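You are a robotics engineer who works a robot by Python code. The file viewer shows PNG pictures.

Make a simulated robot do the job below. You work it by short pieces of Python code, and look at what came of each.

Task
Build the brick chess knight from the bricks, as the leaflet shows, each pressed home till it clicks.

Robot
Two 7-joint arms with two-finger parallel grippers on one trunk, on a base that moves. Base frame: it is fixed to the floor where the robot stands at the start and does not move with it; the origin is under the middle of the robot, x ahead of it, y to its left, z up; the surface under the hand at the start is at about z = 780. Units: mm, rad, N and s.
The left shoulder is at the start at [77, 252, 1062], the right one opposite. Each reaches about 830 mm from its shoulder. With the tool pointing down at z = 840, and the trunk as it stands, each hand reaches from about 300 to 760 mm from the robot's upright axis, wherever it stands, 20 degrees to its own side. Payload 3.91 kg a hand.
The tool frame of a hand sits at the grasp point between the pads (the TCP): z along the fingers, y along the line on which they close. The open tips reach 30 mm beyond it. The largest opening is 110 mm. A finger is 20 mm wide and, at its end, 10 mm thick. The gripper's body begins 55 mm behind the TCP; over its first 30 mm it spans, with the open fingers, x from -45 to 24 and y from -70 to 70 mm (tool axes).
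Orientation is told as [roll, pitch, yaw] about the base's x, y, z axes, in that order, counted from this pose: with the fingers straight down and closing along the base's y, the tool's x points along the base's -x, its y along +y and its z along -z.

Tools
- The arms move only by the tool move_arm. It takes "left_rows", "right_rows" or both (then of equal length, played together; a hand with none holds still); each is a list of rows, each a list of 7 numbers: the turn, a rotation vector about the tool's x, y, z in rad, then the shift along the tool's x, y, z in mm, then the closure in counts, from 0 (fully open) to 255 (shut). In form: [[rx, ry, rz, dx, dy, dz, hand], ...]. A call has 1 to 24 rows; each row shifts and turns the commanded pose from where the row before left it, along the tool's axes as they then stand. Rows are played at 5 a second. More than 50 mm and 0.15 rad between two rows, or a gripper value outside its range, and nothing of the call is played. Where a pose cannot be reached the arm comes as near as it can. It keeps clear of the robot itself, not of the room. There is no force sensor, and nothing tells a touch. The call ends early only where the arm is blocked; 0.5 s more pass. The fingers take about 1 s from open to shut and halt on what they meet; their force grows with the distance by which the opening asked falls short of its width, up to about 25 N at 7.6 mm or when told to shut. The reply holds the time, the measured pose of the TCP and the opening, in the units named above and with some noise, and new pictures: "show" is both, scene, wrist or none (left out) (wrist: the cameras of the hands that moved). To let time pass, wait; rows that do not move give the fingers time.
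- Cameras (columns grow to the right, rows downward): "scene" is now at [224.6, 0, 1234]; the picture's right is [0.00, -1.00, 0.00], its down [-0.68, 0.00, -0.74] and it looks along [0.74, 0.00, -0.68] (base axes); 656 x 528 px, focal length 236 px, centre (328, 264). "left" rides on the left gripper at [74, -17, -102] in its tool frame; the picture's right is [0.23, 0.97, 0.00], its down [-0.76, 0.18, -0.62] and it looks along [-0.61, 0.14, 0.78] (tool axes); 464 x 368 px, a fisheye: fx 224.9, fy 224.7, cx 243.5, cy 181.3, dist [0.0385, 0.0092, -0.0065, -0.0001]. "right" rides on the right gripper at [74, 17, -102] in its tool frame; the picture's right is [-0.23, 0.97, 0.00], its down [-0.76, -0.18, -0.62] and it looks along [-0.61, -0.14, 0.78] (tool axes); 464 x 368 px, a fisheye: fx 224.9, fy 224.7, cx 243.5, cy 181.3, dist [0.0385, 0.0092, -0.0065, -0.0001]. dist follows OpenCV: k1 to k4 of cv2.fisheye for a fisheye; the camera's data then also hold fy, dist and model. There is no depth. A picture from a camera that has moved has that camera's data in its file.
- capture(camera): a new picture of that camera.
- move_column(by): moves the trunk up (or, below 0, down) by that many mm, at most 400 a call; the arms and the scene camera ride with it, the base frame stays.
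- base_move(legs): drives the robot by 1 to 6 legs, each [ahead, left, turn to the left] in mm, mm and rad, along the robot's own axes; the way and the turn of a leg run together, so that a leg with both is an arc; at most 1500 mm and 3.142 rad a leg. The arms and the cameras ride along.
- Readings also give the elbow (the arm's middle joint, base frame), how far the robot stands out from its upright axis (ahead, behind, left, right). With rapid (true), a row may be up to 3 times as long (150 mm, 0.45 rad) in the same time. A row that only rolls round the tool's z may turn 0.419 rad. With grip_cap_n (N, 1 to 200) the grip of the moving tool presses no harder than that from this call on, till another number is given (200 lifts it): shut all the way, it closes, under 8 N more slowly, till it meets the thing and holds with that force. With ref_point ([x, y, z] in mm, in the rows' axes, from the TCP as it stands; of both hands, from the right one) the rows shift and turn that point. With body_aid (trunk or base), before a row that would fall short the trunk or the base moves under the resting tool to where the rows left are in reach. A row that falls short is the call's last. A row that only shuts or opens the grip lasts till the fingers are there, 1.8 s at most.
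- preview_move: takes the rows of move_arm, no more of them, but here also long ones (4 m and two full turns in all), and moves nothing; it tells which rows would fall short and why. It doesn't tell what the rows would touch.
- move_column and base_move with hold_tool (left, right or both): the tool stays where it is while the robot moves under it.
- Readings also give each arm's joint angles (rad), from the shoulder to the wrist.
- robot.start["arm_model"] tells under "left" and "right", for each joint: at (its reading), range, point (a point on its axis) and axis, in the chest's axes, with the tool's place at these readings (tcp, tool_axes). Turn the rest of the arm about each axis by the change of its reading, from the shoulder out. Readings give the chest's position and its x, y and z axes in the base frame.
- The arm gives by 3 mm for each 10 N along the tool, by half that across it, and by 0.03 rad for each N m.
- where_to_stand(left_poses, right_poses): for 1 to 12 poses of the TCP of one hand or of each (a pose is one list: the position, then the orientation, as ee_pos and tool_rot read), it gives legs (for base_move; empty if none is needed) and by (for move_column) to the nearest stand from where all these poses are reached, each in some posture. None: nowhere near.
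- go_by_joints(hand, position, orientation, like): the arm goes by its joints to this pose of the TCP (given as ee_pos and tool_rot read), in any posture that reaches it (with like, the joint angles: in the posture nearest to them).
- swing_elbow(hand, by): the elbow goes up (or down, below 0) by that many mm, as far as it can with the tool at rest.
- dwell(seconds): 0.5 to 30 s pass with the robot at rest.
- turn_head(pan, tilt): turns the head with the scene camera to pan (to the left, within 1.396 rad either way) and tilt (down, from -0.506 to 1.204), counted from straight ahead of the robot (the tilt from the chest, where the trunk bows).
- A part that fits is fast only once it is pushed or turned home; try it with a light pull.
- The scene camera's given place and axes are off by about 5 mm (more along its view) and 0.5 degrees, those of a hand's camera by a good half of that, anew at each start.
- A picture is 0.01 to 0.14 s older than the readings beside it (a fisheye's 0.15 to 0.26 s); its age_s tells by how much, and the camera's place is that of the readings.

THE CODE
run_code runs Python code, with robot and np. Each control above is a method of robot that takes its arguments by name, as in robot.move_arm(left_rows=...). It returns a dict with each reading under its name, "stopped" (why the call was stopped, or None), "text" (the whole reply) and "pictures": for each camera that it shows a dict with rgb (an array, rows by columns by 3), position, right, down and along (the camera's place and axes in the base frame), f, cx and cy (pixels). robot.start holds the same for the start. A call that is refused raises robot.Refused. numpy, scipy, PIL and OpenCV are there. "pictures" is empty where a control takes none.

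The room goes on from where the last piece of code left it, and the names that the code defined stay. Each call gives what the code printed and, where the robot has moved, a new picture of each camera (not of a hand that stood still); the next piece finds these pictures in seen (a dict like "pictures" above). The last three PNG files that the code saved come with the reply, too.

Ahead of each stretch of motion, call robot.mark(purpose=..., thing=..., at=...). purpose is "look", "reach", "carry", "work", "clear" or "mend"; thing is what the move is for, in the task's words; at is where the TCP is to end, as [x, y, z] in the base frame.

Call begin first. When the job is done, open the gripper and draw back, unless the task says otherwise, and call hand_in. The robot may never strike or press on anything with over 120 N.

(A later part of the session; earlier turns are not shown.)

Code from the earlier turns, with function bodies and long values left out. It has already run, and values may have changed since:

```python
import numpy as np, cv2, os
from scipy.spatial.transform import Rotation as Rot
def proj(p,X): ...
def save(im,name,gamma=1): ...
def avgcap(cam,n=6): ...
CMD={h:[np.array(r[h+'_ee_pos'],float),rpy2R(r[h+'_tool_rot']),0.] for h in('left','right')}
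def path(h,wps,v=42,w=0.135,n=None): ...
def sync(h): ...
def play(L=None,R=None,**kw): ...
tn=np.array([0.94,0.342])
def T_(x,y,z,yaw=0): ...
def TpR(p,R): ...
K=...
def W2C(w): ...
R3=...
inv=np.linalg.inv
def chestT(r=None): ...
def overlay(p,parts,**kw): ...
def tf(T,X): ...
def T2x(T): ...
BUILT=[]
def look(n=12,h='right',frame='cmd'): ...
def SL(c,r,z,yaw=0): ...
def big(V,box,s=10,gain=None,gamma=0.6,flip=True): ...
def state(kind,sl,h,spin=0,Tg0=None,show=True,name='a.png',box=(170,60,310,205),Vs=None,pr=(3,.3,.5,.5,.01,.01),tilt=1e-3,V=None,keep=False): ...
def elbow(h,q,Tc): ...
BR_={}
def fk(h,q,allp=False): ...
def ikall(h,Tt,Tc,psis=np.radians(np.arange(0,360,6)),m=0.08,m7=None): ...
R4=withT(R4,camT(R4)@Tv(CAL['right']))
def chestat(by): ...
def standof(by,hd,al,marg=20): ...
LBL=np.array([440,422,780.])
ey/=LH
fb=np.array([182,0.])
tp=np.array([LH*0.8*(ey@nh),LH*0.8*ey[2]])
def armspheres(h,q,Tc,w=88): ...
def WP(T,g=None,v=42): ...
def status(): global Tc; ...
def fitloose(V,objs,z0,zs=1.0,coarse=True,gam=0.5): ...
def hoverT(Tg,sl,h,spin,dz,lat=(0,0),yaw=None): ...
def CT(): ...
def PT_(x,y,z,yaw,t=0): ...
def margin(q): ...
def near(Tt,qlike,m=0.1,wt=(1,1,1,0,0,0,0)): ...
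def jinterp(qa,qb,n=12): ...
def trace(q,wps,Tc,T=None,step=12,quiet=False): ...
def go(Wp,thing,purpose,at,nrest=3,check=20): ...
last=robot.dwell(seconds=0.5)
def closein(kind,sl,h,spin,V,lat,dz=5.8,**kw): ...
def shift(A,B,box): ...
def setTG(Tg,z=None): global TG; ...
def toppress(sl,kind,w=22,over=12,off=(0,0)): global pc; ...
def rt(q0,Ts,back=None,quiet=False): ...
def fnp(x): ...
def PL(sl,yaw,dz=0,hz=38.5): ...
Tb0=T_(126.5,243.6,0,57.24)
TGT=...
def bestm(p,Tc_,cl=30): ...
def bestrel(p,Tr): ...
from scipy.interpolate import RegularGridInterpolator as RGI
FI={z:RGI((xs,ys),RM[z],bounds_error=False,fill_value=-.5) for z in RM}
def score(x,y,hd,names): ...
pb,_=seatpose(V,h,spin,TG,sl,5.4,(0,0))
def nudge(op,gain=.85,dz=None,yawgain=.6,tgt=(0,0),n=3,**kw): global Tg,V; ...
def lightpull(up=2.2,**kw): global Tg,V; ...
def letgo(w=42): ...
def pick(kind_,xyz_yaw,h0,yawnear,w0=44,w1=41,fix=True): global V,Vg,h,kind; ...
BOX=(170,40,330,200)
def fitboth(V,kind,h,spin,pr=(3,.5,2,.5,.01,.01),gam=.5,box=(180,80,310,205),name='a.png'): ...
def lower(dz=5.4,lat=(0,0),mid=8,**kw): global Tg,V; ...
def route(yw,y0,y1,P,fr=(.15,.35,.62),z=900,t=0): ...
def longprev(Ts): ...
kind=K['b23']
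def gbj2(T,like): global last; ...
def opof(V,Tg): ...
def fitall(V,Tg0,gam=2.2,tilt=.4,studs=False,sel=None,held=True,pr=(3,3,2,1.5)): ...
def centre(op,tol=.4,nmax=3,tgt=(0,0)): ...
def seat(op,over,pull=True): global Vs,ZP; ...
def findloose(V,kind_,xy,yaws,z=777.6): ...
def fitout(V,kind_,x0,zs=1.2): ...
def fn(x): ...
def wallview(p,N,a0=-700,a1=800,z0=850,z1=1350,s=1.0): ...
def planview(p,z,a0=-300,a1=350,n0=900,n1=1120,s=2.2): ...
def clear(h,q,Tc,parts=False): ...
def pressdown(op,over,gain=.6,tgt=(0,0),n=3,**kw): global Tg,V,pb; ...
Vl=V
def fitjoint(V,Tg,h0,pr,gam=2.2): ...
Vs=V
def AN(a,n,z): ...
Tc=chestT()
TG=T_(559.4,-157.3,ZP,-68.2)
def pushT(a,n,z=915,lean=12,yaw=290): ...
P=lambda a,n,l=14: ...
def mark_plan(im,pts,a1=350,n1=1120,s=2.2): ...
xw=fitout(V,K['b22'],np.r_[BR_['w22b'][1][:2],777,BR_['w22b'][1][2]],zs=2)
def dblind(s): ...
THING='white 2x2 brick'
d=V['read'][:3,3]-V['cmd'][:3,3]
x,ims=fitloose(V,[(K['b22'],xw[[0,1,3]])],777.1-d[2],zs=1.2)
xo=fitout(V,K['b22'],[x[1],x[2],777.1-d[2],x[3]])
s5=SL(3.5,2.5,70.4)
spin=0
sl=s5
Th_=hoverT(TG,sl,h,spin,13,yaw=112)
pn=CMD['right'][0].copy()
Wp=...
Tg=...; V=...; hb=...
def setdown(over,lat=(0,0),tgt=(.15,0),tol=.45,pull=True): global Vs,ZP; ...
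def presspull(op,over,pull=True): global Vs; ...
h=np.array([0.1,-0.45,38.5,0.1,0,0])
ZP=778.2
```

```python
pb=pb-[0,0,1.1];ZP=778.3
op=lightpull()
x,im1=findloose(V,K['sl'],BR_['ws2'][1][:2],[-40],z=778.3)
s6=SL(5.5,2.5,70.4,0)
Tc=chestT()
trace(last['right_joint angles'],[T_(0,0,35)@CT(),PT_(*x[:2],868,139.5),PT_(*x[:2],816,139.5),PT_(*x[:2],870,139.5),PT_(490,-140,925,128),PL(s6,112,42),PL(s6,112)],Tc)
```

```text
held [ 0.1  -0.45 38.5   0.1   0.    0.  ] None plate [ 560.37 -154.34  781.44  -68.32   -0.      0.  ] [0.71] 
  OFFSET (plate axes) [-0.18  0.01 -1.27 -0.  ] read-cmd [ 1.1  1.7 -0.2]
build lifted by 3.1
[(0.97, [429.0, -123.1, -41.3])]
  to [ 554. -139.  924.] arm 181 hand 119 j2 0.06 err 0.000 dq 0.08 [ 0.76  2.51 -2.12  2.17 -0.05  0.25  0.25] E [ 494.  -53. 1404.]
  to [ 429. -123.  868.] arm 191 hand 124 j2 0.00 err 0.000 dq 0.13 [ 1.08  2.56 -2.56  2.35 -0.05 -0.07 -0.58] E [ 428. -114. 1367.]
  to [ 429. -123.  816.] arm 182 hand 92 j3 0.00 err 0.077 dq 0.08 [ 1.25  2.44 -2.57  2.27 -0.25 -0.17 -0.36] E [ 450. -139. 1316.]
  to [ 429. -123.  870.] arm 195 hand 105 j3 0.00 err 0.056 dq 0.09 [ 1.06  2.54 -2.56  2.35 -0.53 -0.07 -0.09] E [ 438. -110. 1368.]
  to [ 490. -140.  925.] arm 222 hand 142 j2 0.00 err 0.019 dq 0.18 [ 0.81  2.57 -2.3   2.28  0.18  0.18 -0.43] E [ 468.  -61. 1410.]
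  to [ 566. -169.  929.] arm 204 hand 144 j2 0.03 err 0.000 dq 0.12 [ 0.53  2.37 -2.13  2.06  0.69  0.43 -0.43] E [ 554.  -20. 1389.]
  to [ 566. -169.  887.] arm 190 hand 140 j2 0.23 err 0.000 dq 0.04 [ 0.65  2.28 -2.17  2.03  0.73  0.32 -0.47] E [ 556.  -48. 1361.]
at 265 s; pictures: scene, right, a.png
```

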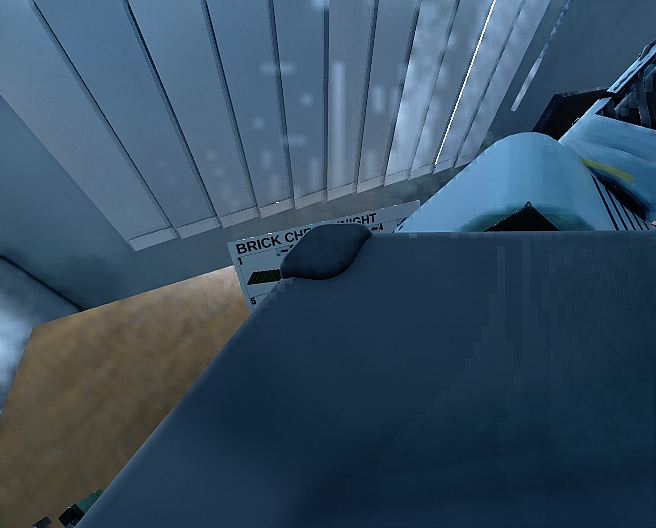

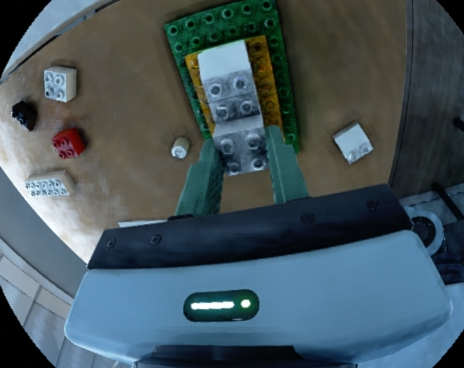

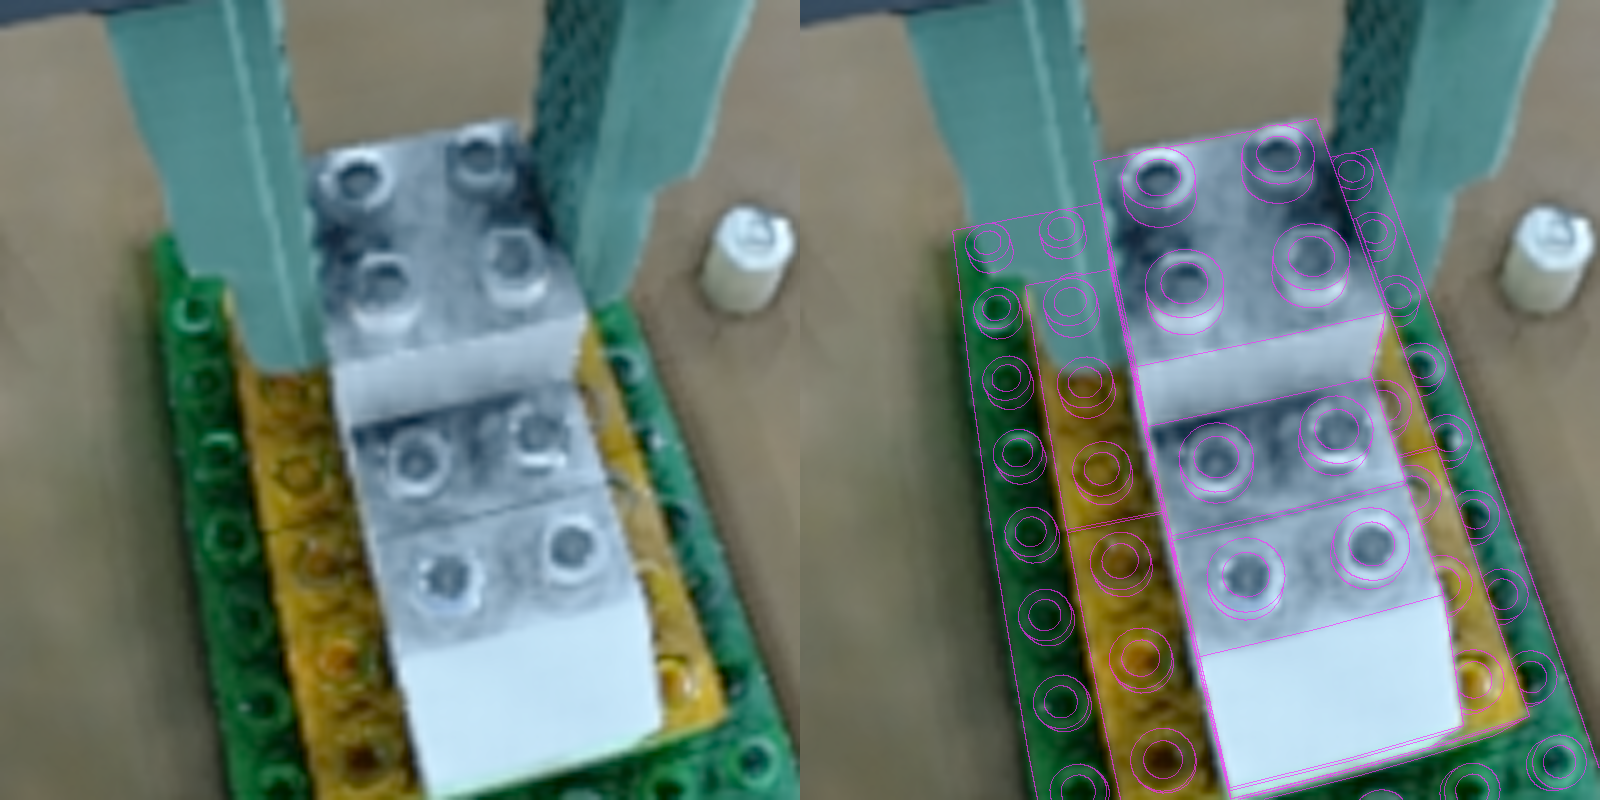

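```python
BUILT.append(('w22b',kind,sl.copy()));TG=T_(560.35,-154.3,ZP,-68.3)
TGT['ws2']=(429,-122,816)
LH=inv(Tb0)@np.r_[202,666,890,1]
for names,lim in ((['ws1','ws2','k22','w23a','hiR','hiL'],-60),(['ws1','r1','r2','w26','ks1','w22a','hiR','hiL'],-60),(['ws2','r1','r2','w26','ks1','w22a','hiR','hiL'],-60),(['ws2','r2','w26','ks1','w22a','hiR','hiL'],-60),(['w26','ks1','w22a','hiR','hiL'],-60)):
    print(names)
    for hd in range(0,71,10):
        b=(-9,)
        for x in range(lim,331,10):
            for y in range(-350,301,15):
                if np.dot([x,y],tn)>np.dot(standof(110,hd,0)[0],tn): continue
                s=score(x,y,hd,names)
                if s.min()>b[0]: b=(round(float(s.min()),2),hd,x,y,s.round(2),(T_(x,y,0,hd)@LH)[:2].round())
        print(b)
```

```text
['ws1', 'ws2', 'k22', 'w23a', 'hiR', 'hiL']
(0.49, 0, -30, 205, array([0.68, 0.71, 0.49, 0.51, 0.54, 0.56]), array([366., 370.]))
(0.48, 10, -60, 130, array([0.68, 0.65, 0.48, 0.49, 0.54, 0.54]), array([301., 361.]))
(0.43, 20, -60, 40, array([0.68, 0.52, 0.43, 0.45, 0.5 , 0.48]), array([256., 331.]))
(0.42, 30, -60, -35, array([0.67, 0.44, 0.42, 0.45, 0.54, 0.49]), array([200., 306.]))
(0.37, 40, -60, -95, array([0.66, 0.37, 0.4 , 0.43, 0.59, 0.58]), array([137., 286.]))
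(0.34, 50, -60, -155, array([0.67, 0.34, 0.4 , 0.38, 0.6 , 0.54]), array([ 68., 255.]))
(0.3, 60, -60, -200, array([0.64, 0.3 , 0.38, 0.38, 0.54, 0.52]), array([ -5., 226.]))
(0.28, 70, -60, -260, array([0.66, 0.3 , 0.4 , 0.28, 0.5 , 0.51]), array([-80., 169.]))
['ws1', 'r1', 'r2', 'w26', 'ks1', 'w22a', 'hiR', 'hiL']
(0.07, 0, 200, 175, array([0.07, 0.14, 0.53, 0.08, 0.14, 0.71, 0.3 , 0.14]), array([596., 340.]))
(0.08, 10, 160, 145, array([0.08, 0.18, 0.53, 0.11, 0.13, 0.7 , 0.27, 0.1 ]), array([521., 376.]))
(0.08, 20, 130, 100, array([0.08, 0.24, 0.49, 0.13, 0.29, 0.71, 0.21, 0.1 ]), array([446., 391.]))
(0.07, 30, 100, 40, array([0.11, 0.34, 0.49, 0.07, 0.3 , 0.75, 0.16, 0.09]), array([360., 381.]))
(0.07, 40, 50, 85, array([0.07, 0.14, 0.54, 0.08, 0.11, 0.71, 0.3 , 0.15]), array([247., 466.]))
(0.08, 50, 30, 25, array([0.08, 0.19, 0.52, 0.11, 0.18, 0.74, 0.26, 0.1 ]), array([158., 435.]))
(0.06, 60, 30, -110, array([0.21, 0.46, 0.51, 0.06, 0.32, 0.82, 0.15, 0.06]), array([ 85., 316.]))
(0.04, 70, 140, -350, array([0.64, 0.58, 0.57, 0.04, 0.65, 0.73, 0.05, 0.18]), array([120.,  79.]))
['ws2', 'r1', 'r2', 'w26', 'ks1', 'w22a', 'hiR', 'hiL']
(-0.06, 0, 190, 205, array([-0.06,  0.01,  0.58,  0.03,  0.01,  0.64,  0.37,  0.22]), array([586., 370.]))
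(-0.12, 10, 140, 145, array([-0.08,  0.21,  0.6 , -0.12, -0.1 ,  0.66,  0.34,  0.21]), array([501., 376.]))
(-0.09, 20, 180, -80, array([-0.09,  0.2 ,  0.55, -0.02,  0.42,  0.75, -0.07,  0.06]), array([496., 211.]))
(-0.05, 30, 160, -140, array([ 0.08,  0.23,  0.58, -0.05,  0.45,  0.78, -0.05,  0.12]), array([420., 201.]))
(-0.04, 40, 110, -125, array([-0.03,  0.51,  0.53, -0.04,  0.43,  0.72,  0.04, -0.03]), array([307., 256.]))
(-0.0, 50, 190, -305, array([ 0.34,  0.06,  0.65,  0.03,  0.62,  0.74, -0.  ,  0.27]), array([318., 105.]))
(0.02, 60, 120, -275, array([0.14, 0.57, 0.56, 0.1 , 0.59, 0.73, 0.02, 0.08]), array([175., 151.]))
(0.04, 70, 140, -350, array([0.22, 0.58, 0.57, 0.04, 0.65, 0.73, 0.05, 0.18]), array([120.,  79.]))
['ws2', 'r2', 'w26', 'ks1', 'w22a', 'hiR', 'hiL']
(0.08, 0, 230, 295, array([0.08, 0.52, 0.39, 0.2 , 0.65, 0.42, 0.22]), array([626., 460.]))
(0.11, 10, 190, 295, array([0.11, 0.52, 0.41, 0.17, 0.69, 0.44, 0.23]), array([551., 526.]))
(0.09, 20, 130, 250, array([0.09, 0.56, 0.25, 0.09, 0.66, 0.44, 0.25]), array([446., 541.]))
(0.15, 30, 330, -290, array([0.25, 0.53, 0.15, 0.68, 0.67, 0.18, 0.37]), array([590.,  51.]))
(0.2, 40, 330, -335, array([0.29, 0.58, 0.2 , 0.72, 0.67, 0.2 , 0.4 ]), array([527.,  46.]))
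(0.15, 50, 270, -350, array([0.45, 0.65, 0.19, 0.75, 0.67, 0.15, 0.34]), array([398.,  60.]))
(0.02, 60, 120, -275, array([0.14, 0.56, 0.1 , 0.59, 0.73, 0.02, 0.08]), array([175., 151.]))
(0.04, 70, 140, -350, array([0.22, 0.57, 0.04, 0.65, 0.73, 0.05, 0.18]), array([120.,  79.]))
['w26', 'ks1', 'w22a', 'hiR', 'hiL']
(0.2, 0, 230, 295, array([0.39, 0.2 , 0.65, 0.42, 0.22]), array([626., 460.]))
(0.2, 10, 200, 295, array([0.48, 0.29, 0.73, 0.41, 0.2 ]), array([561., 526.]))
(0.25, 20, 160, 295, array([0.47, 0.26, 0.7 , 0.46, 0.25]), array([476., 586.]))
(0.25, 30, 130, 280, array([0.5 , 0.27, 0.69, 0.47, 0.25]), array([390., 621.]))
(0.2, 40, 330, -335, array([0.2 , 0.72, 0.67, 0.2 , 0.4 ]), array([527.,  46.]))
(0.15, 50, 270, -350, array([0.19, 0.75, 0.67, 0.15, 0.34]), array([398.,  60.]))
(0.06, 60, 30, -110, array([0.06, 0.32, 0.82, 0.15, 0.06]), array([ 85., 316.]))
(0.04, 70, 140, -350, array([0.04, 0.65, 0.73, 0.05, 0.18]), array([120.,  79.]))
at 265 s; pictures: none, as the robot has not moved
```

```python
FIs={110:FI}
xs2=np.arange(150,801,50);ys2=np.arange(-750,351,50)
for by in (0,-60):
    Tr=chestat(by) if by>=0 else T_(15,0,by)@chestat(0)@TpR([0,0,0],Rot.from_rotvec([0,np.radians(5),0]).as_matrix())
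    FIs[by]={z:RGI((xs2,ys2),np.array([[bestrel((x,y,z),Tr) for y in ys2] for x in xs2]),bounds_error=False,fill_value=-.5) for z in (816,1000)}
def score(x,y,hd,names,by=110):
    Ti=inv(T_(x,y,0,hd));P_=tf(Ti,np.array([TGT[n] for n in names],float));lo=P_[:,2]<900
    return np.where(lo,FIs[by][816](P_[:,:2]),FIs[by][1000](P_[:,:2]))
for names in (['ws1','ws2','k22','w23a','hiR','hiL','lo'],['ws1','r1','r2','w26','ks1','w22a','hiR','hiL'],['w26','ks1','w22a','hiR','hiL']):
    print(names)
    for by in (0,-60):
      for hd in (0,20,40):
        b=(-9,)
        for x in range(-60,331,15):
            for y in range(-350,301,15):
                if np.dot([x,y],tn)>np.dot(standof(by,hd,0)[0],tn): continue
                s=score(x,y,hd,names,by)
                if s.min()>b[0]: b=(round(float(s.min()),2),by,hd,x,y,s.round(2),(T_(x,y,0,hd)@LH)[:2].round())
        print(b)
```

```text
['ws1', 'ws2', 'k22', 'w23a', 'hiR', 'hiL', 'lo']
(0.36, 0, 0, -60, 160, array([0.67, 0.59, 0.4 , 0.4 , 0.36, 0.36, 0.53]), array([336., 325.]))
(0.3, 0, 20, -60, -20, array([0.64, 0.35, 0.32, 0.32, 0.36, 0.3 , 0.58]), array([256., 271.]))
(0.25, 0, 40, -60, -155, array([0.63, 0.25, 0.34, 0.36, 0.45, 0.42, 0.55]), array([137., 226.]))
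(0.23, -60, 0, -30, 295, array([0.47, 0.53, 0.23, 0.46, 0.26, 0.26, 0.49]), array([366., 460.]))
(0.25, -60, 20, -60, -20, array([0.52, 0.28, 0.26, 0.34, 0.3 , 0.25, 0.47]), array([256., 271.]))
(0.22, -60, 40, -60, -170, array([0.55, 0.22, 0.32, 0.32, 0.39, 0.33, 0.52]), array([137., 211.]))
['ws1', 'r1', 'r2', 'w26', 'ks1', 'w22a', 'hiR', 'hiL']
(0.11, 0, 0, 195, 40, array([0.11, 0.12, 0.42, 0.19, 0.45, 0.63, 0.25, 0.21]), array([591., 205.]))
(0.18, 0, 20, 150, -65, array([0.22, 0.22, 0.4 , 0.23, 0.52, 0.6 , 0.18, 0.19]), array([466., 226.]))
(0.18, 0, 40, 75, -110, array([0.18, 0.52, 0.4 , 0.19, 0.52, 0.55, 0.2 , 0.2 ]), array([272., 271.]))
(-0.08, -60, 0, 165, 55, array([-0.06,  0.13,  0.44, -0.08,  0.33,  0.51,  0.34,  0.23]), array([561., 220.]))
(0.19, -60, 20, 135, -65, array([0.19, 0.22, 0.38, 0.27, 0.53, 0.49, 0.28, 0.25]), array([451., 226.]))
(0.26, -60, 40, 120, -215, array([0.4 , 0.31, 0.42, 0.26, 0.47, 0.48, 0.27, 0.28]), array([317., 166.]))
['w26', 'ks1', 'w22a', 'hiR', 'hiL']
(0.33, 0, 0, 195, 295, array([0.49, 0.35, 0.57, 0.46, 0.33]), array([591., 460.]))
(0.33, 0, 20, 120, 280, array([0.49, 0.33, 0.71, 0.41, 0.33]), array([436., 571.]))
(0.31, 0, 40, 45, 175, array([0.46, 0.31, 0.71, 0.39, 0.32]), array([242., 556.]))
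(0.37, -60, 0, 180, 265, array([0.45, 0.4 , 0.48, 0.38, 0.37]), array([576., 430.]))
(0.34, -60, 20, 105, 250, array([0.47, 0.39, 0.67, 0.35, 0.34]), array([421., 541.]))
(0.31, -60, 40, 30, 25, array([0.36, 0.43, 0.7 , 0.33, 0.31]), array([227., 406.]))
at 265 s; pictures: none, as the robot has not moved
```

```python
def floorview(p,s=.35):
    X,Y=np.meshgrid(np.arange(900,-1100,-1/s),np.arange(900,-1100,-1/s),indexing='ij')
    P_=np.stack([X,Y,0*X],-1);uv=proj(p,P_).astype(np.float32)
    im=cv2.remap(p['rgb'].astype(np.float32),uv[...,0],uv[...,1],cv2.INTER_LINEAR);im=np.ascontiguousarray((255*np.clip(im/140,0,1)**.7).astype(np.uint8))
    for (x,y,hd),c in (((0,0,0),(0,255,0)),((126,243,57),(255,255,0)),((-50,-100,35),(255,0,0))):
        c_=tf(T_(x,y,0,hd),np.array([[150,280,0],[150,-280,0],[-280,-280,0],[-280,280,0.]]))
        cv2.polylines(im,[np.round(np.c_[(900-c_[:,1])*s,(900-c_[:,0])*s]).astype(np.int32)],True,c,1)
    return im
Lc=avgcap('left',8)
save(np.hstack([floorview(Vl),floorview(V)]),'a.png');save(np.hstack([floorview(R4),floorview(R3)]),'b.png')
for B in ((-50,-100,35),(-40,-60,30),(-30,-20,20)):
    print(B,score(*B,['ws1','ws2','k22','w23a','hiR','hiL','lo'],0).round(2),score(*B,['ws1','ws2','k22','w23a','hiR','hiL','lo'],110).round(2),(T_(B[0],B[1],0,B[2])@LH)[:2].round())
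```

```text
(-50, -100, 35) [0.53 0.2  0.25 0.45 0.46 0.43 0.55] [0.68 0.42 0.47 0.22 0.56 0.49 0.75] [180. 262.]
(-40, -60, 30) [0.49 0.18 0.2  0.45 0.44 0.43 0.55] [0.68 0.4  0.42 0.35 0.54 0.47 0.75] [220. 281.]
(-30, -20, 20) [0.54 0.24 0.24 0.32 0.4  0.32 0.6 ] [0.68 0.47 0.46 0.25 0.47 0.5  0.77] [286. 271.]
at 265 s; pictures: a.png, b.png
```

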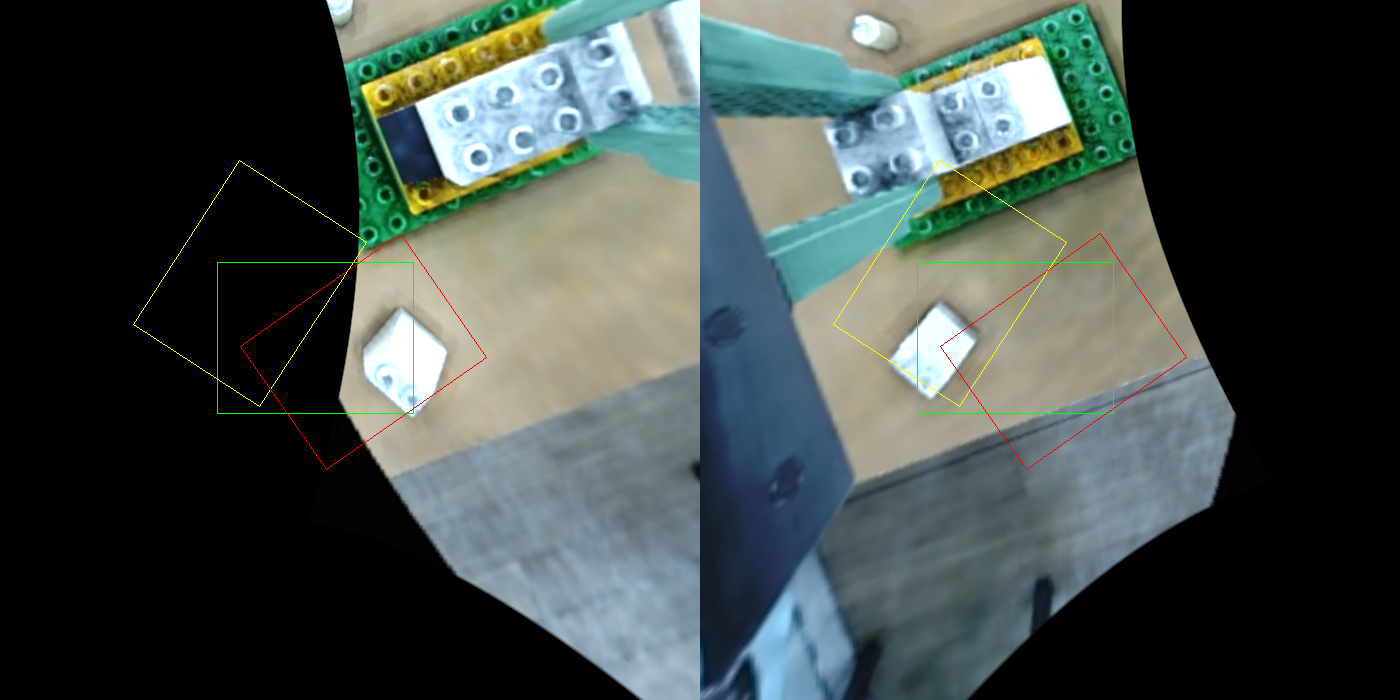

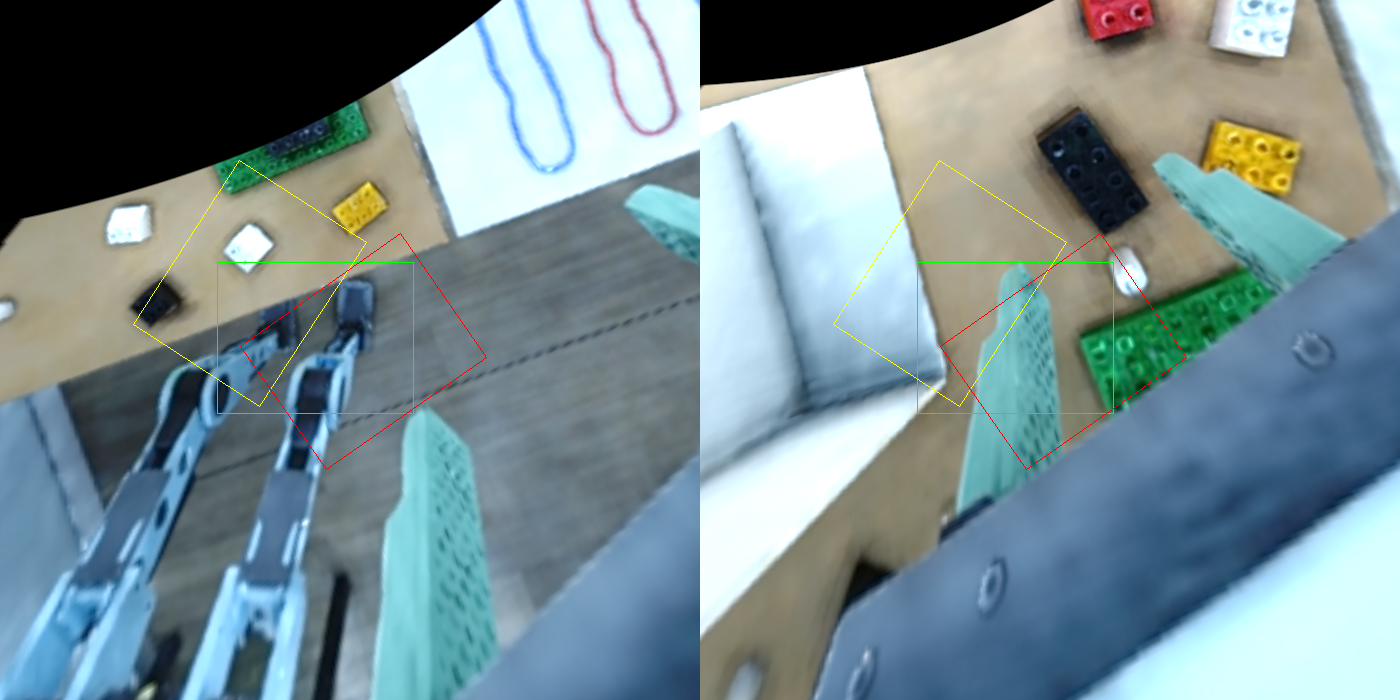

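```python
pn,Rn=letgo()
play(R=path('right',[(pn+[0,0,45],Rn,W2C(46),23)]));status()
THING='white 2x2 slope'
robot.mark(purpose='reach',thing=THING,at=[429.,-123.,816.])
last=robot.base_move(legs=[[-325,-96,-0.4765]]);print(last['text'])
sync('right');sync('left');status()
```

```text
right t 266.8 pos [ 553.7 -136.3  931.5] err [-0.3  3.1 -0.2] rpy [ -0.1  -0.2 111.4] rerr [ 0.18  0.01 -0.14] w 46.5 q [0.784, 2.545, -2.103, 2.183, -0.216, 0.272, 0.405]
Traceback (most recent call last):
  File "code188", line 3, in <module>
    play(R=path('right',[(pn+[0,0,45],Rn,W2C(46),23)]));status()
                                                        ~~~~~~^^
  File "code66", line 5, in status
    Tc=chestT();q=last['right_joint angles'];a,b=clear('right',q,Tc,True)
                                                 ~~~~~^^^^^^^^^^^^^^^^^^^
  File "code166", line 7, in clear
    s=armspheres(h,q,Tc,w=56);d=np.minimum(dleaf(s[:,:3])-s[:,3],dblind(s))
                                           ~~~~~^^^^^^^^^
  File "code60", line 10, in dleaf
    d=np.sqrt((a-np.clip(a,-4,422))**2+(b-np.clip(b,0,LH))**2+n**2)-2
                                          ~~~~~~~^^^^^^^^
ValueError: operands could not be broadcast together with shapes (29,) () (4,)
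at 267 s; pictures: scene, right
```

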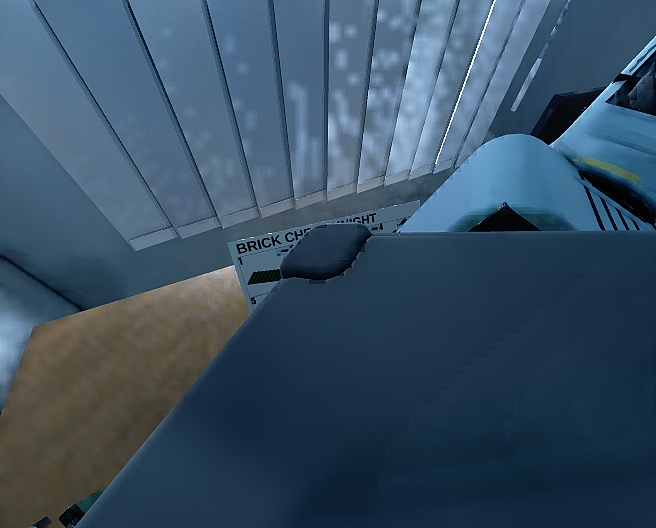

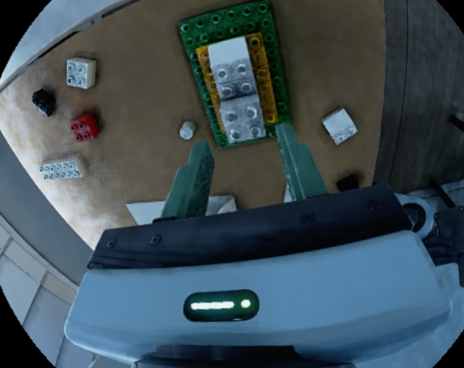

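```python
LHrel=LH.copy();LH=float((1048-LBL[2])/ey[2]);print(LBL,ey,LH,tp,fb);status()
THING='white 2x2 slope'
robot.mark(purpose='reach',thing=THING,at=[429.,-123.,816.])
last=robot.base_move(legs=[[-325,-96,-0.4765]]);print(last['text'])
sync('right');sync('left');status()
```

```text
[440. 422. 780.] [0.47932347 0.12781959 0.86828058] 308.6559875852065 [122.49282408 214.4       ] [182.   0.]
clear arm 190 hand 125 chest [142.7, 270.9, 1181.0] Lelbow along 632 fk-read [ 0.1 -1.3 -0.4]
t: 269.4
left_ee_pos: [222.1, 295.1, 887.4]
left_tool_rot: [0.008, -0.387, 0.388]
left_gripper_width: 109.8
left_joint angles: [0.834, 0.552, -0.721, 2.337, -2.639, 1.909, -2.292]
left_elbow: [-77.3, 405.4, 915.0]
right_ee_pos: [167.6, -581.7, 932.5]
right_tool_rot: [0.0, -0.004, 1.47]
right_gripper_width: 46.5
right_joint angles: [0.784, 2.545, -2.103, 2.183, -0.216, 0.272, 0.405]
right_elbow: [142.8, -475.7, 1410.0]
trunk travel left (down, up): [-434.0, 81.0]
robot x, y, heading: [-38.3, -49.6, 0.531]
stands out: [429.0, 280.0, 486.0, 639.0]
chest position: [-9.6, -32.1, 1180.7]
chest axes: [[0.7949, 0.4649, -0.3898], [-0.5048, 0.8632, 0.0001], [0.3365, 0.1967, 0.9209]]
head pan, tilt: [-1.098, 0.848]
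clear arm 546 hand 672 chest [-9.6, -32.1, 1180.7] Lelbow along 408 fk-read [ 1.8 -1.6 -1.7]
at 269 s; pictures: scene, right, left
```

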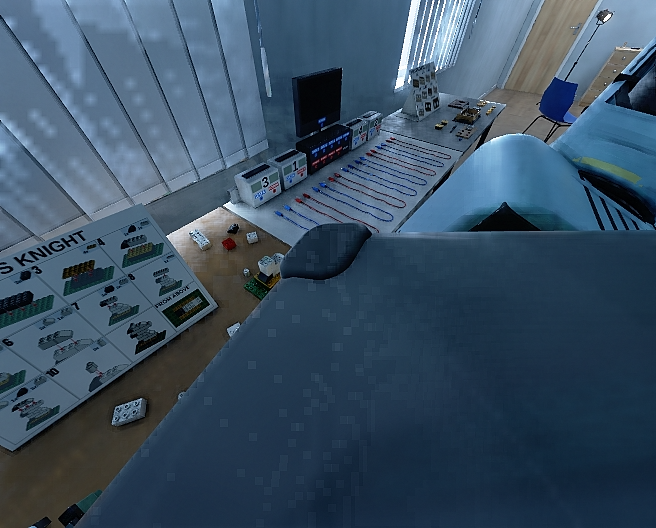

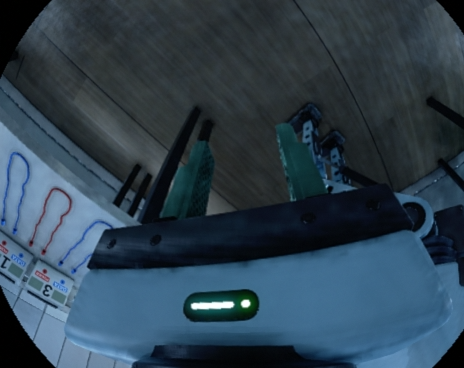

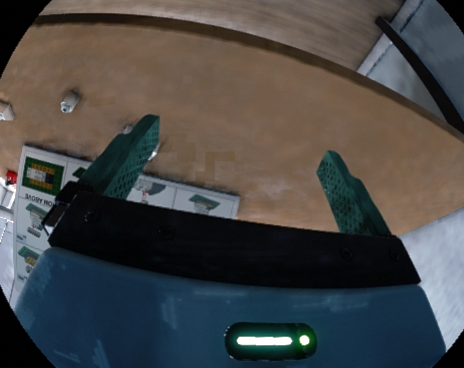

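```python
robot.mark(purpose='look',thing='loose bricks',at=[float(v) for v in CMD['right'][0]])
r=robot.turn_head(pan=-0.35,tilt=0.5);print(r['stopped'],r['head pan, tilt']);last=r
Sb=avgcap('scene',16);Sb['mask']=np.ones((528,656),np.float32)
save(big(Sb,(130,150,560,420),s=3,flip=False),'a.png')
ims=[]
for n,k_,xy,yaws in (('ws1',K['sl'],(452,3),range(0,360,45)),('k22',K['b22'],(372,-26),(0,30,60)),('w23a',K['b23'],(400,240),range(0,180,30)),('r1',K['rd'],(362,140),(0,)),('ws2',K['sl'],(429,-122),(-41,))):
    print(n,end=' ');x,im=findloose(Sb,k_,xy,yaws,z=777);BR_[n]=(k_,x);ims.append(cv2.resize(im,(520,260)))
save(np.vstack([np.hstack(ims[:3]),np.hstack(ims[3:]+[ims[0]*0])]),'b.png')
```

```text
None [-0.353, 0.499]
ws1 [(0.95, [455.9, 16.3, 6.9]), (0.87, [462.1, 7.7, 141.0]), (0.85, [457.9, 16.0, 183.5])]
k22 [(0.63, [377.0, -11.3, 50.8]), (0.62, [375.7, -14.3, 69.8]), (0.6, [373.8, -14.3, 4.2])]
w23a [(0.88, [394.5, 251.7, 77.1]), (0.82, [395.6, 251.5, 74.5]), (0.66, [398.4, 252.7, 88.4])]
r1 [(0.96, [364.7, 154.1, -17.9])]
ws2 [(0.93, [437.2, -114.3, -45.0])]
at 271 s; pictures: scene, a.png, b.png
```

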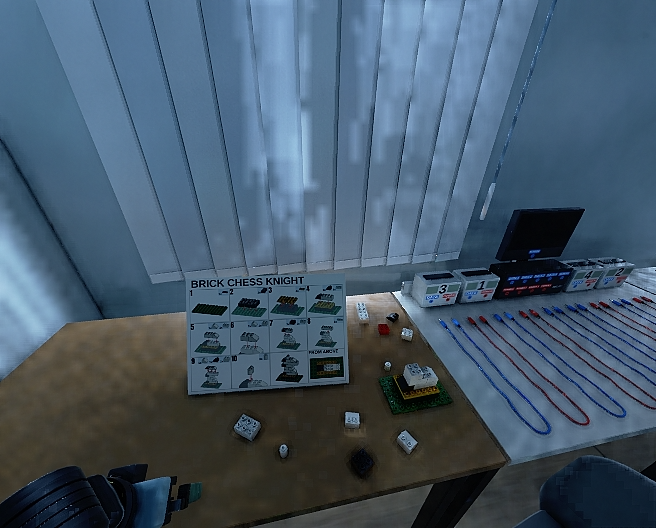

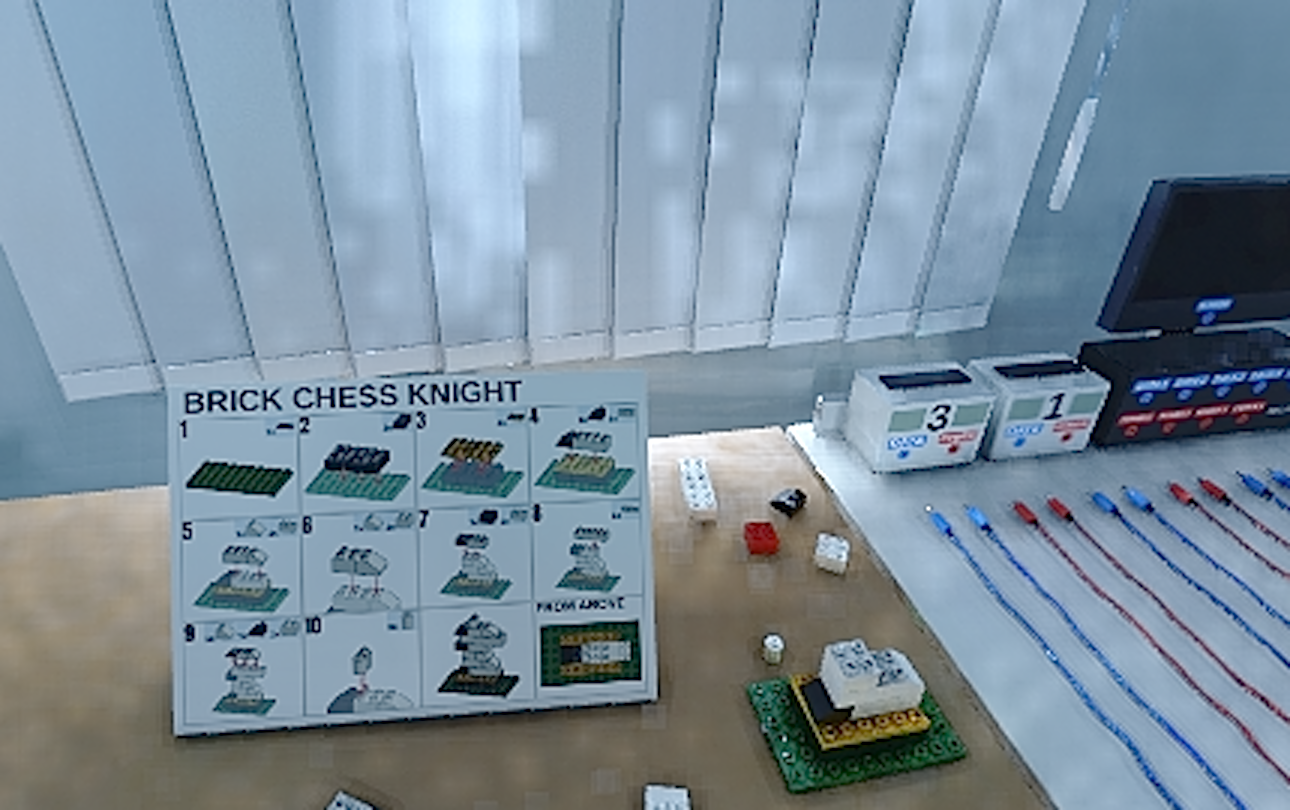

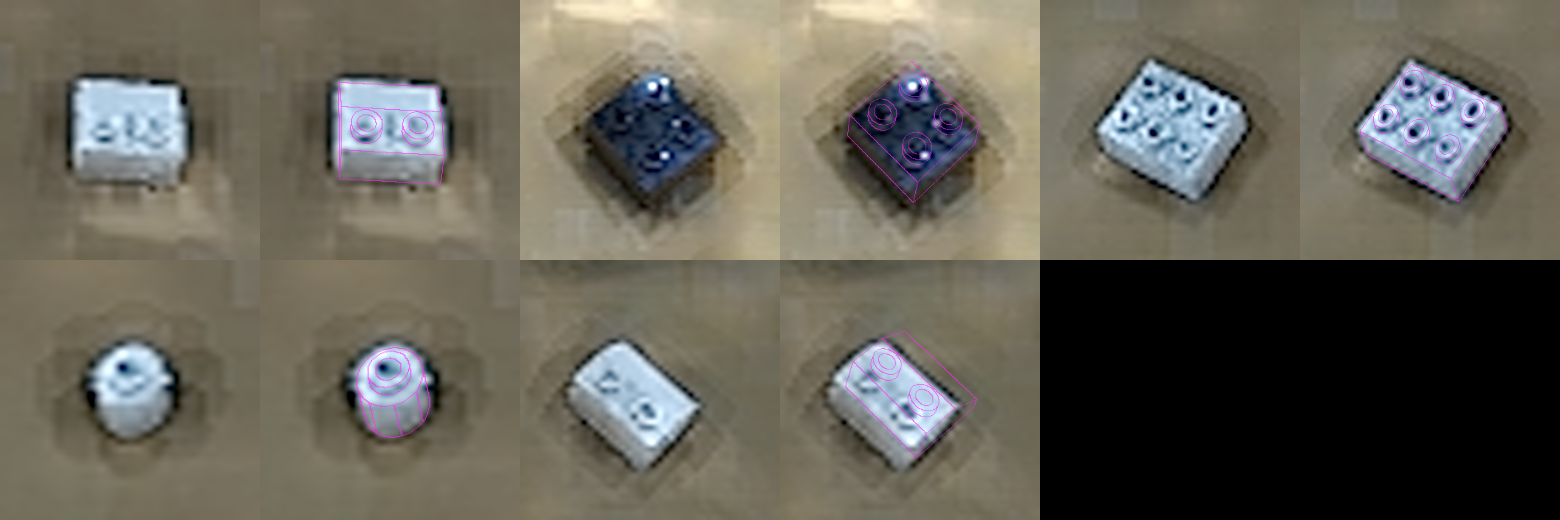

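```python
Tc=chestT();qa=np.array(last['right_joint angles'])
def listq(T,step=20,m=.1):
    for q in ikall('right',T,Tc,psis=np.radians(np.arange(0,360,step)),m=m):
        print('  ',q.round(2),'m %.2f j%d'%margin(q),'clr %.0f'%clear('right',q,Tc),'E',elbow('right',q,Tc).round())
for n,T in (('ws2',PT_(429,-122,866,139)),('place',PL(s6,112)),('k22',PT_(372,-26,816,137)),('w23a',PT_(392,239,816,77))):
    print(n);listq(T)
```

```text
ws2
   [ 1.06  1.1  -0.92  2.22 -1.98  1.64  2.22] m 0.29 j4 clr 142 E [ 381. -427. 1048.]
   [-0.56  2.39  0.34  2.22 -1.66  0.7   2.47] m 0.18 j2 clr 142 E [ 435. -320. 1293.]
   [-0.79  2.12  0.7   2.22 -1.75  1.02  2.41] m 0.29 j4 clr 142 E [ 432. -382. 1222.]
   [ 2.35  1.02 -2.44  2.22 -1.75  1.02  2.41] m 0.12 j3 clr 142 E [ 432. -382. 1222.]
   [ 1.77  1.18 -1.75  2.22 -1.86  1.33  2.33] m 0.29 j4 clr 142 E [ 413. -419. 1137.]
place
   [ 0.98  0.99 -0.52  1.78 -2.02  1.79  2.19] m 0.22 j6 clr 140 E [ 380. -410. 1024.]
   [ 2.37 -0.22  2.4   1.78  1.23  0.81  0.46] m 0.16 j3 clr 140 E [ 376.  -38. 1282.]
   [-0.5   2.39  0.19  1.78 -1.09  0.7   2.17] m 0.18 j2 clr 140 E [ 429. -327. 1304.]
   [-0.64  2.14  0.54  1.78 -1.38  0.96  2.29] m 0.42 j2 clr 140 E [ 426. -384. 1248.]
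   [ 2.08  1.18 -1.99  1.78 -1.6   1.24  2.32] m 0.57 j3 clr 140 E [ 416. -420. 1177.]
   [ 1.39  1.17 -1.12  1.78 -1.8   1.52  2.28] m 0.48 j6 clr 140 E [ 400. -428. 1099.]
k22
   [ 1.45  0.83 -1.53  2.14 -2.06  1.47  2.61] m 0.38 j4 clr 136 E [ 433. -325. 1051.]
   [ 1.05  0.74 -1.06  2.14 -2.21  1.74  2.44] m 0.27 j6 clr 136 E [ 385. -333.  972.]
   [ 2.17  0.59 -2.4   2.14 -1.85  0.88  2.86] m 0.14 j7 clr 136 E [ 466. -240. 1207.]
   [ 1.86  0.76 -2.02  2.14 -1.94  1.18  2.74] m 0.26 j7 clr 136 E [ 461. -293. 1132.]
w23a
   [ 1.54  0.03 -1.43  1.15 -2.01  1.51 -2.84] m 0.16 j7 clr 47 E [ 386.  -68. 1039.]
   [ 1.37 -0.03 -1.14  1.15 -2.3   1.67 -2.95] m 0.05 j7 clr 47 E [358. -68. 995.]
   [ 1.22 -0.13 -0.85  1.15 -2.61  1.79 -3.11] m -0.11 j7 clr 47 E [319. -58. 963.]
   [ 2.05 -0.14 -2.32  1.15 -1.12  0.93 -2.85] m 0.15 j7 clr 48 E [ 382.  -17. 1178.]
   [ 1.9  -0.03 -2.03  1.15 -1.44  1.12 -2.78] m 0.22 j7 clr 48 E [ 399.  -41. 1136.]
   [ 1.73  0.02 -1.74  1.15 -1.73  1.32 -2.79] m 0.22 j7 clr 47 E [ 401.  -59. 1087.]
at 271 s; pictures: none, as the robot has not moved
```

```python
def flipw(q):
    q=q.copy();q[4]-=np.sign(q[4])*np.pi;q[5]*=-1;q[6]-=np.sign(q[6])*np.pi;return q
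for yw in (139,319):
    T=PT_(429,-122,900,yw)
    for ql in ([1.75,1.2,-1.75],[1.3,1.1,-1.2]):
        qb=near(T,np.r_[ql,0,0,0,0],m=.02)
        for q in (qb,flipw(qb)):
            print(yw,q.round(2));jinterp(qa,q,8)
```

```text
139 [ 1.83  1.2  -1.7   2.26 -1.78  1.4   2.32]
[[ 169  198  219  235  255  283  324  375  429]
 [-583 -501 -424 -358 -306 -263 -222 -176 -122]
 [ 931  877  849  835  830  830  837  858  900]
 [   0   51   81   98  104  100   83   51    0]
 [ 546  546  503  430  362  301  246  200  157]
 [   0   18   32   41   45   41   32   18    0]]
139 [ 1.83  1.2  -1.7   2.26  1.36 -1.4  -0.82]
[[ 169  240  305  362  406  435  449  446  429]
 [-583 -553 -509 -452 -385 -311 -238 -173 -122]
 [ 931  871  826  797  784  789  812  850  900]
 [   0   74  128  160  169  155  119   65    0]
 [ 546  546  532  455  375  295  225  172  157]
 [   0    9   15   17   17   14   10    6    0]]
139 [ 1.35  1.17 -1.15  2.26 -1.85  1.59  2.28]
[[ 169  206  228  242  260  288  330  380  429]
 [-583 -502 -427 -367 -319 -277 -233 -181 -122]
 [ 931  885  860  848  842  839  842  861  900]
 [   0   41   66   81   89   87   73   46    0]
 [ 546  546  499  426  362  303  248  200  157]
 [   0   18   32   41   43   39   30   16    0]]
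139 [ 1.35  1.17 -1.15  2.26  1.29 -1.59 -0.86]
[[ 169  255  331  392  435  459  465  453  429]
 [-583 -560 -518 -462 -395 -322 -247 -178 -122]
 [ 931  878  839  814  802  804  822  854  900]
 [   0   80  137  170  179  163  125   68    0]
 [ 546  546  526  449  370  293  223  174  157]
 [   0    9   16   19   20   17   13    6    0]]
319 [ 1.83  1.2  -1.7   2.26 -1.78  1.4  -0.82]
code71:9: RuntimeWarning: invalid value encountered in arccos
  o.append((*p.round(),round(dev),round(clear('right',q,Tc)),round(np.degrees(np.arccos(-T[2,2])))))
Traceback (most recent call last):
  File "code192", line 9, in <module>
    print(yw,q.round(2));jinterp(qa,q,8)
                         ~~~~~~~^^^^^^^^
  File "code71", line 9, in jinterp
    o.append((*p.round(),round(dev),round(clear('right',q,Tc)),round(np.degrees(np.arccos(-T[2,2])))))
                                                               ~~~~~^^^^^^^^^^^^^^^^^^^^^^^^^^^^^^^^
ValueError: cannot convert float NaN to integer
at 271 s; pictures: none, as the robot has not moved
```

```python
import inspect
r=robot.capture(camera='scene')
from PIL import Image
im=r['pictures']['scene']['rgb']
Image.fromarray(im).resize((1312,1056),Image.LANCZOS).save('s.png')
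print(r['text'][:1500])
```

```text
taken
at 271 s; pictures: s.png
```

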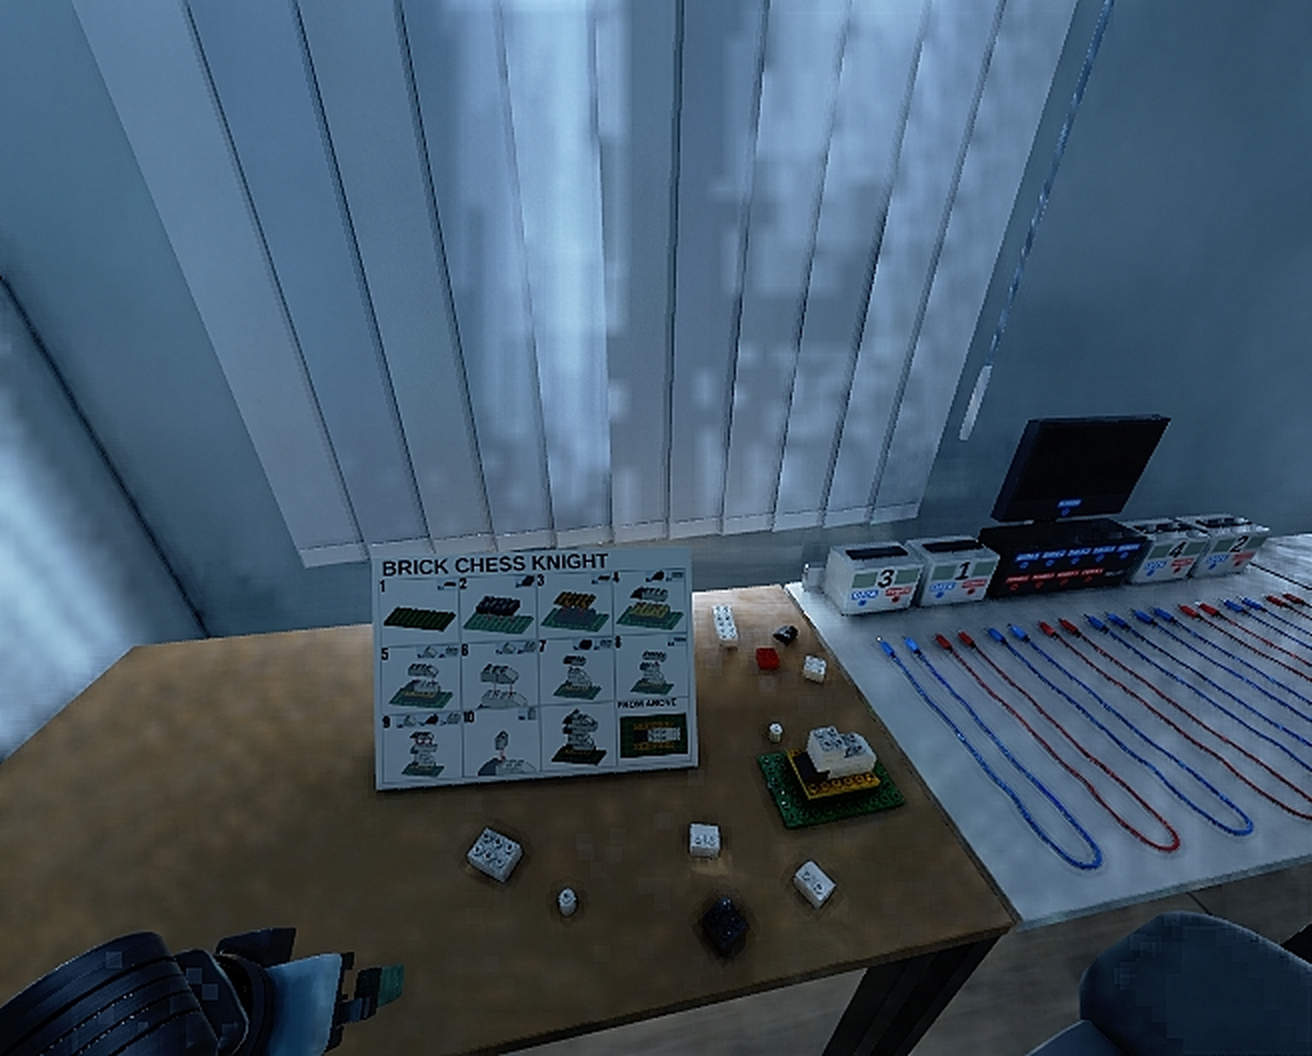

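```python
def jint(qa,qb,n=14,quiet=False):
    A=(Tc@fk('right',qa))[:3,3];B=(Tc@fk('right',qb))[:3,3];u=(B-A)/np.linalg.norm(B-A);o=[]
    for s in np.linspace(0,1,n+1):
        q=qa+(qb-qa)*s;T=Tc@fk('right',q);p=T[:3,3];d=p-A;dev=np.linalg.norm(d-u*np.clip(d@u,0,np.linalg.norm(B-A)))
        S=armspheres('right',q,Tc,w=56);on=(S[:,:2]@tn+S[:,3])>290
        low=(S[on,2]-S[on,3]).min() if on.any() else 1200
        o.append((*p.round(),round(dev),round(clear('right',q,Tc)),round(np.degrees(np.arccos(np.clip(-T[2,2],-1,1)))),round(low),*elbow('right',q,Tc).round()))
    o=np.array(o).astype(int)
    if not quiet: print(o.T)
    return o
qa=np.array(last['right_joint angles']);Tc=chestT();print(qa,Tc[:3,3])
for yaw in (139,319):
  for z in (900,960,1000):
    T=PT_(429,-122,z,yaw)
    qs=ikall('right',T,Tc,psis=np.radians(np.arange(0,360,10)),m=.12)
    for q in qs:
        if q[0]<.3: continue
        o=jint(qa,q,quiet=True)
        print(yaw,z,q.round(2),'minz',o[:,2].min(),'dev',o[:,3].max(),'clr',o[:,4].min(),'tilt',o[:,5].max(),'low',o[:,6].min())
```

```text
[ 0.784  2.545 -2.103  2.183 -0.216  0.274  0.405] [  -9.5  -32.1 1180.7]
139 900 [ 1.1   1.11 -0.86  2.26 -1.91  1.71  2.24] minz 840 dev 87 clr 157 tilt 44 low 813
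139 900 [ 0.9   0.99 -0.6   2.26 -1.98  1.86  2.18] minz 839 dev 91 clr 157 tilt 46 low 814
139 900 [ 2.45  1.05 -2.44  2.26 -1.67  1.08  2.38] minz 808 dev 138 clr 157 tilt 49 low 807
139 900 [ 2.2   1.15 -2.13  2.26 -1.72  1.24  2.36] minz 819 dev 122 clr 157 tilt 47 low 808
139 900 [ 1.83  1.2  -1.7   2.26 -1.78  1.4   2.32] minz 830 dev 104 clr 157 tilt 45 low 810
139 900 [ 1.42  1.18 -1.24  2.26 -1.84  1.56  2.29] minz 838 dev 90 clr 157 tilt 43 low 812
139 960 [ 1.2   1.1  -0.76  2.29 -1.76  1.85  2.28] minz 867 dev 96 clr 184 tilt 47 low 847
139 960 [ 2.62  1.09 -2.41  2.29 -1.51  1.2   2.32] minz 824 dev 144 clr 184 tilt 53 low 841
139 960 [ 2.33  1.18 -2.06  2.29 -1.57  1.36  2.32] minz 837 dev 128 clr 184 tilt 50 low 842
139 960 [ 1.92  1.22 -1.59  2.29 -1.63  1.53  2.32] minz 851 dev 109 clr 184 tilt 47 low 844
139 960 [ 1.5   1.19 -1.12  2.29 -1.69  1.69  2.3 ] minz 862 dev 97 clr 184 tilt 46 low 846
139 1000 [ 2.71  1.1  -2.36  2.29 -1.4   1.29  2.28] minz 832 dev 151 clr 202 tilt 55 low 867
139 1000 [ 2.4   1.19 -1.99  2.29 -1.47  1.45  2.31] minz 845 dev 133 clr 202 tilt 53 low 873
139 1000 [ 1.97  1.22 -1.51  2.29 -1.53  1.62  2.32] minz 859 dev 115 clr 202 tilt 49 low 875
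139 1000 [ 1.57  1.18 -1.05  2.29 -1.59  1.78  2.32] minz 869 dev 104 clr 202 tilt 48 low 876
319 900 [ 1.1   1.11 -0.86  2.26 -1.91  1.71 -0.9 ] minz 840 dev 87 clr 157 tilt 44 low 810
319 900 [ 0.9   0.99 -0.6   2.26 -1.98  1.86 -0.96] minz 839 dev 91 clr 157 tilt 46 low 795
319 900 [ 2.45  1.05 -2.44  2.26 -1.67  1.08 -0.76] minz 808 dev 138 clr 157 tilt 49 low 802
319 900 [ 2.2   1.15 -2.13  2.26 -1.72  1.24 -0.79] minz 819 dev 122 clr 157 tilt 47 low 804
319 900 [ 1.83  1.2  -1.7   2.26 -1.78  1.4  -0.82] minz 830 dev 104 clr 157 tilt 45 low 806
319 900 [ 1.42  1.18 -1.24  2.26 -1.84  1.56 -0.86] minz 838 dev 90 clr 157 tilt 43 low 809
319 960 [ 1.2   1.1  -0.76  2.29 -1.76  1.85 -0.86] minz 867 dev 95 clr 184 tilt 47 low 840
319 960 [ 2.62  1.09 -2.41  2.29 -1.51  1.2  -0.82] minz 824 dev 144 clr 184 tilt 53 low 827
319 960 [ 2.33  1.18 -2.06  2.29 -1.57  1.36 -0.82] minz 837 dev 128 clr 184 tilt 50 low 832
319 960 [ 1.92  1.22 -1.59  2.29 -1.63  1.53 -0.82] minz 851 dev 109 clr 184 tilt 47 low 836
319 960 [ 1.5   1.19 -1.12  2.29 -1.69  1.69 -0.84] minz 862 dev 97 clr 184 tilt 46 low 839
319 1000 [ 2.71  1.1  -2.36  2.29 -1.41  1.29 -0.86] minz 832 dev 151 clr 202 tilt 55 low 848
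319 1000 [ 2.4   1.19 -1.99  2.29 -1.47  1.45 -0.83] minz 845 dev 133 clr 202 tilt 52 low 857
319 1000 [ 1.97  1.22 -1.51  2.29 -1.53  1.62 -0.82] minz 859 dev 115 clr 202 tilt 49 low 866
319 1000 [ 1.57  1.18 -1.05  2.29 -1.59  1.78 -0.82] minz 869 dev 104 clr 202 tilt 48 low 869
at 271 s; pictures: none, as the robot has not moved
```

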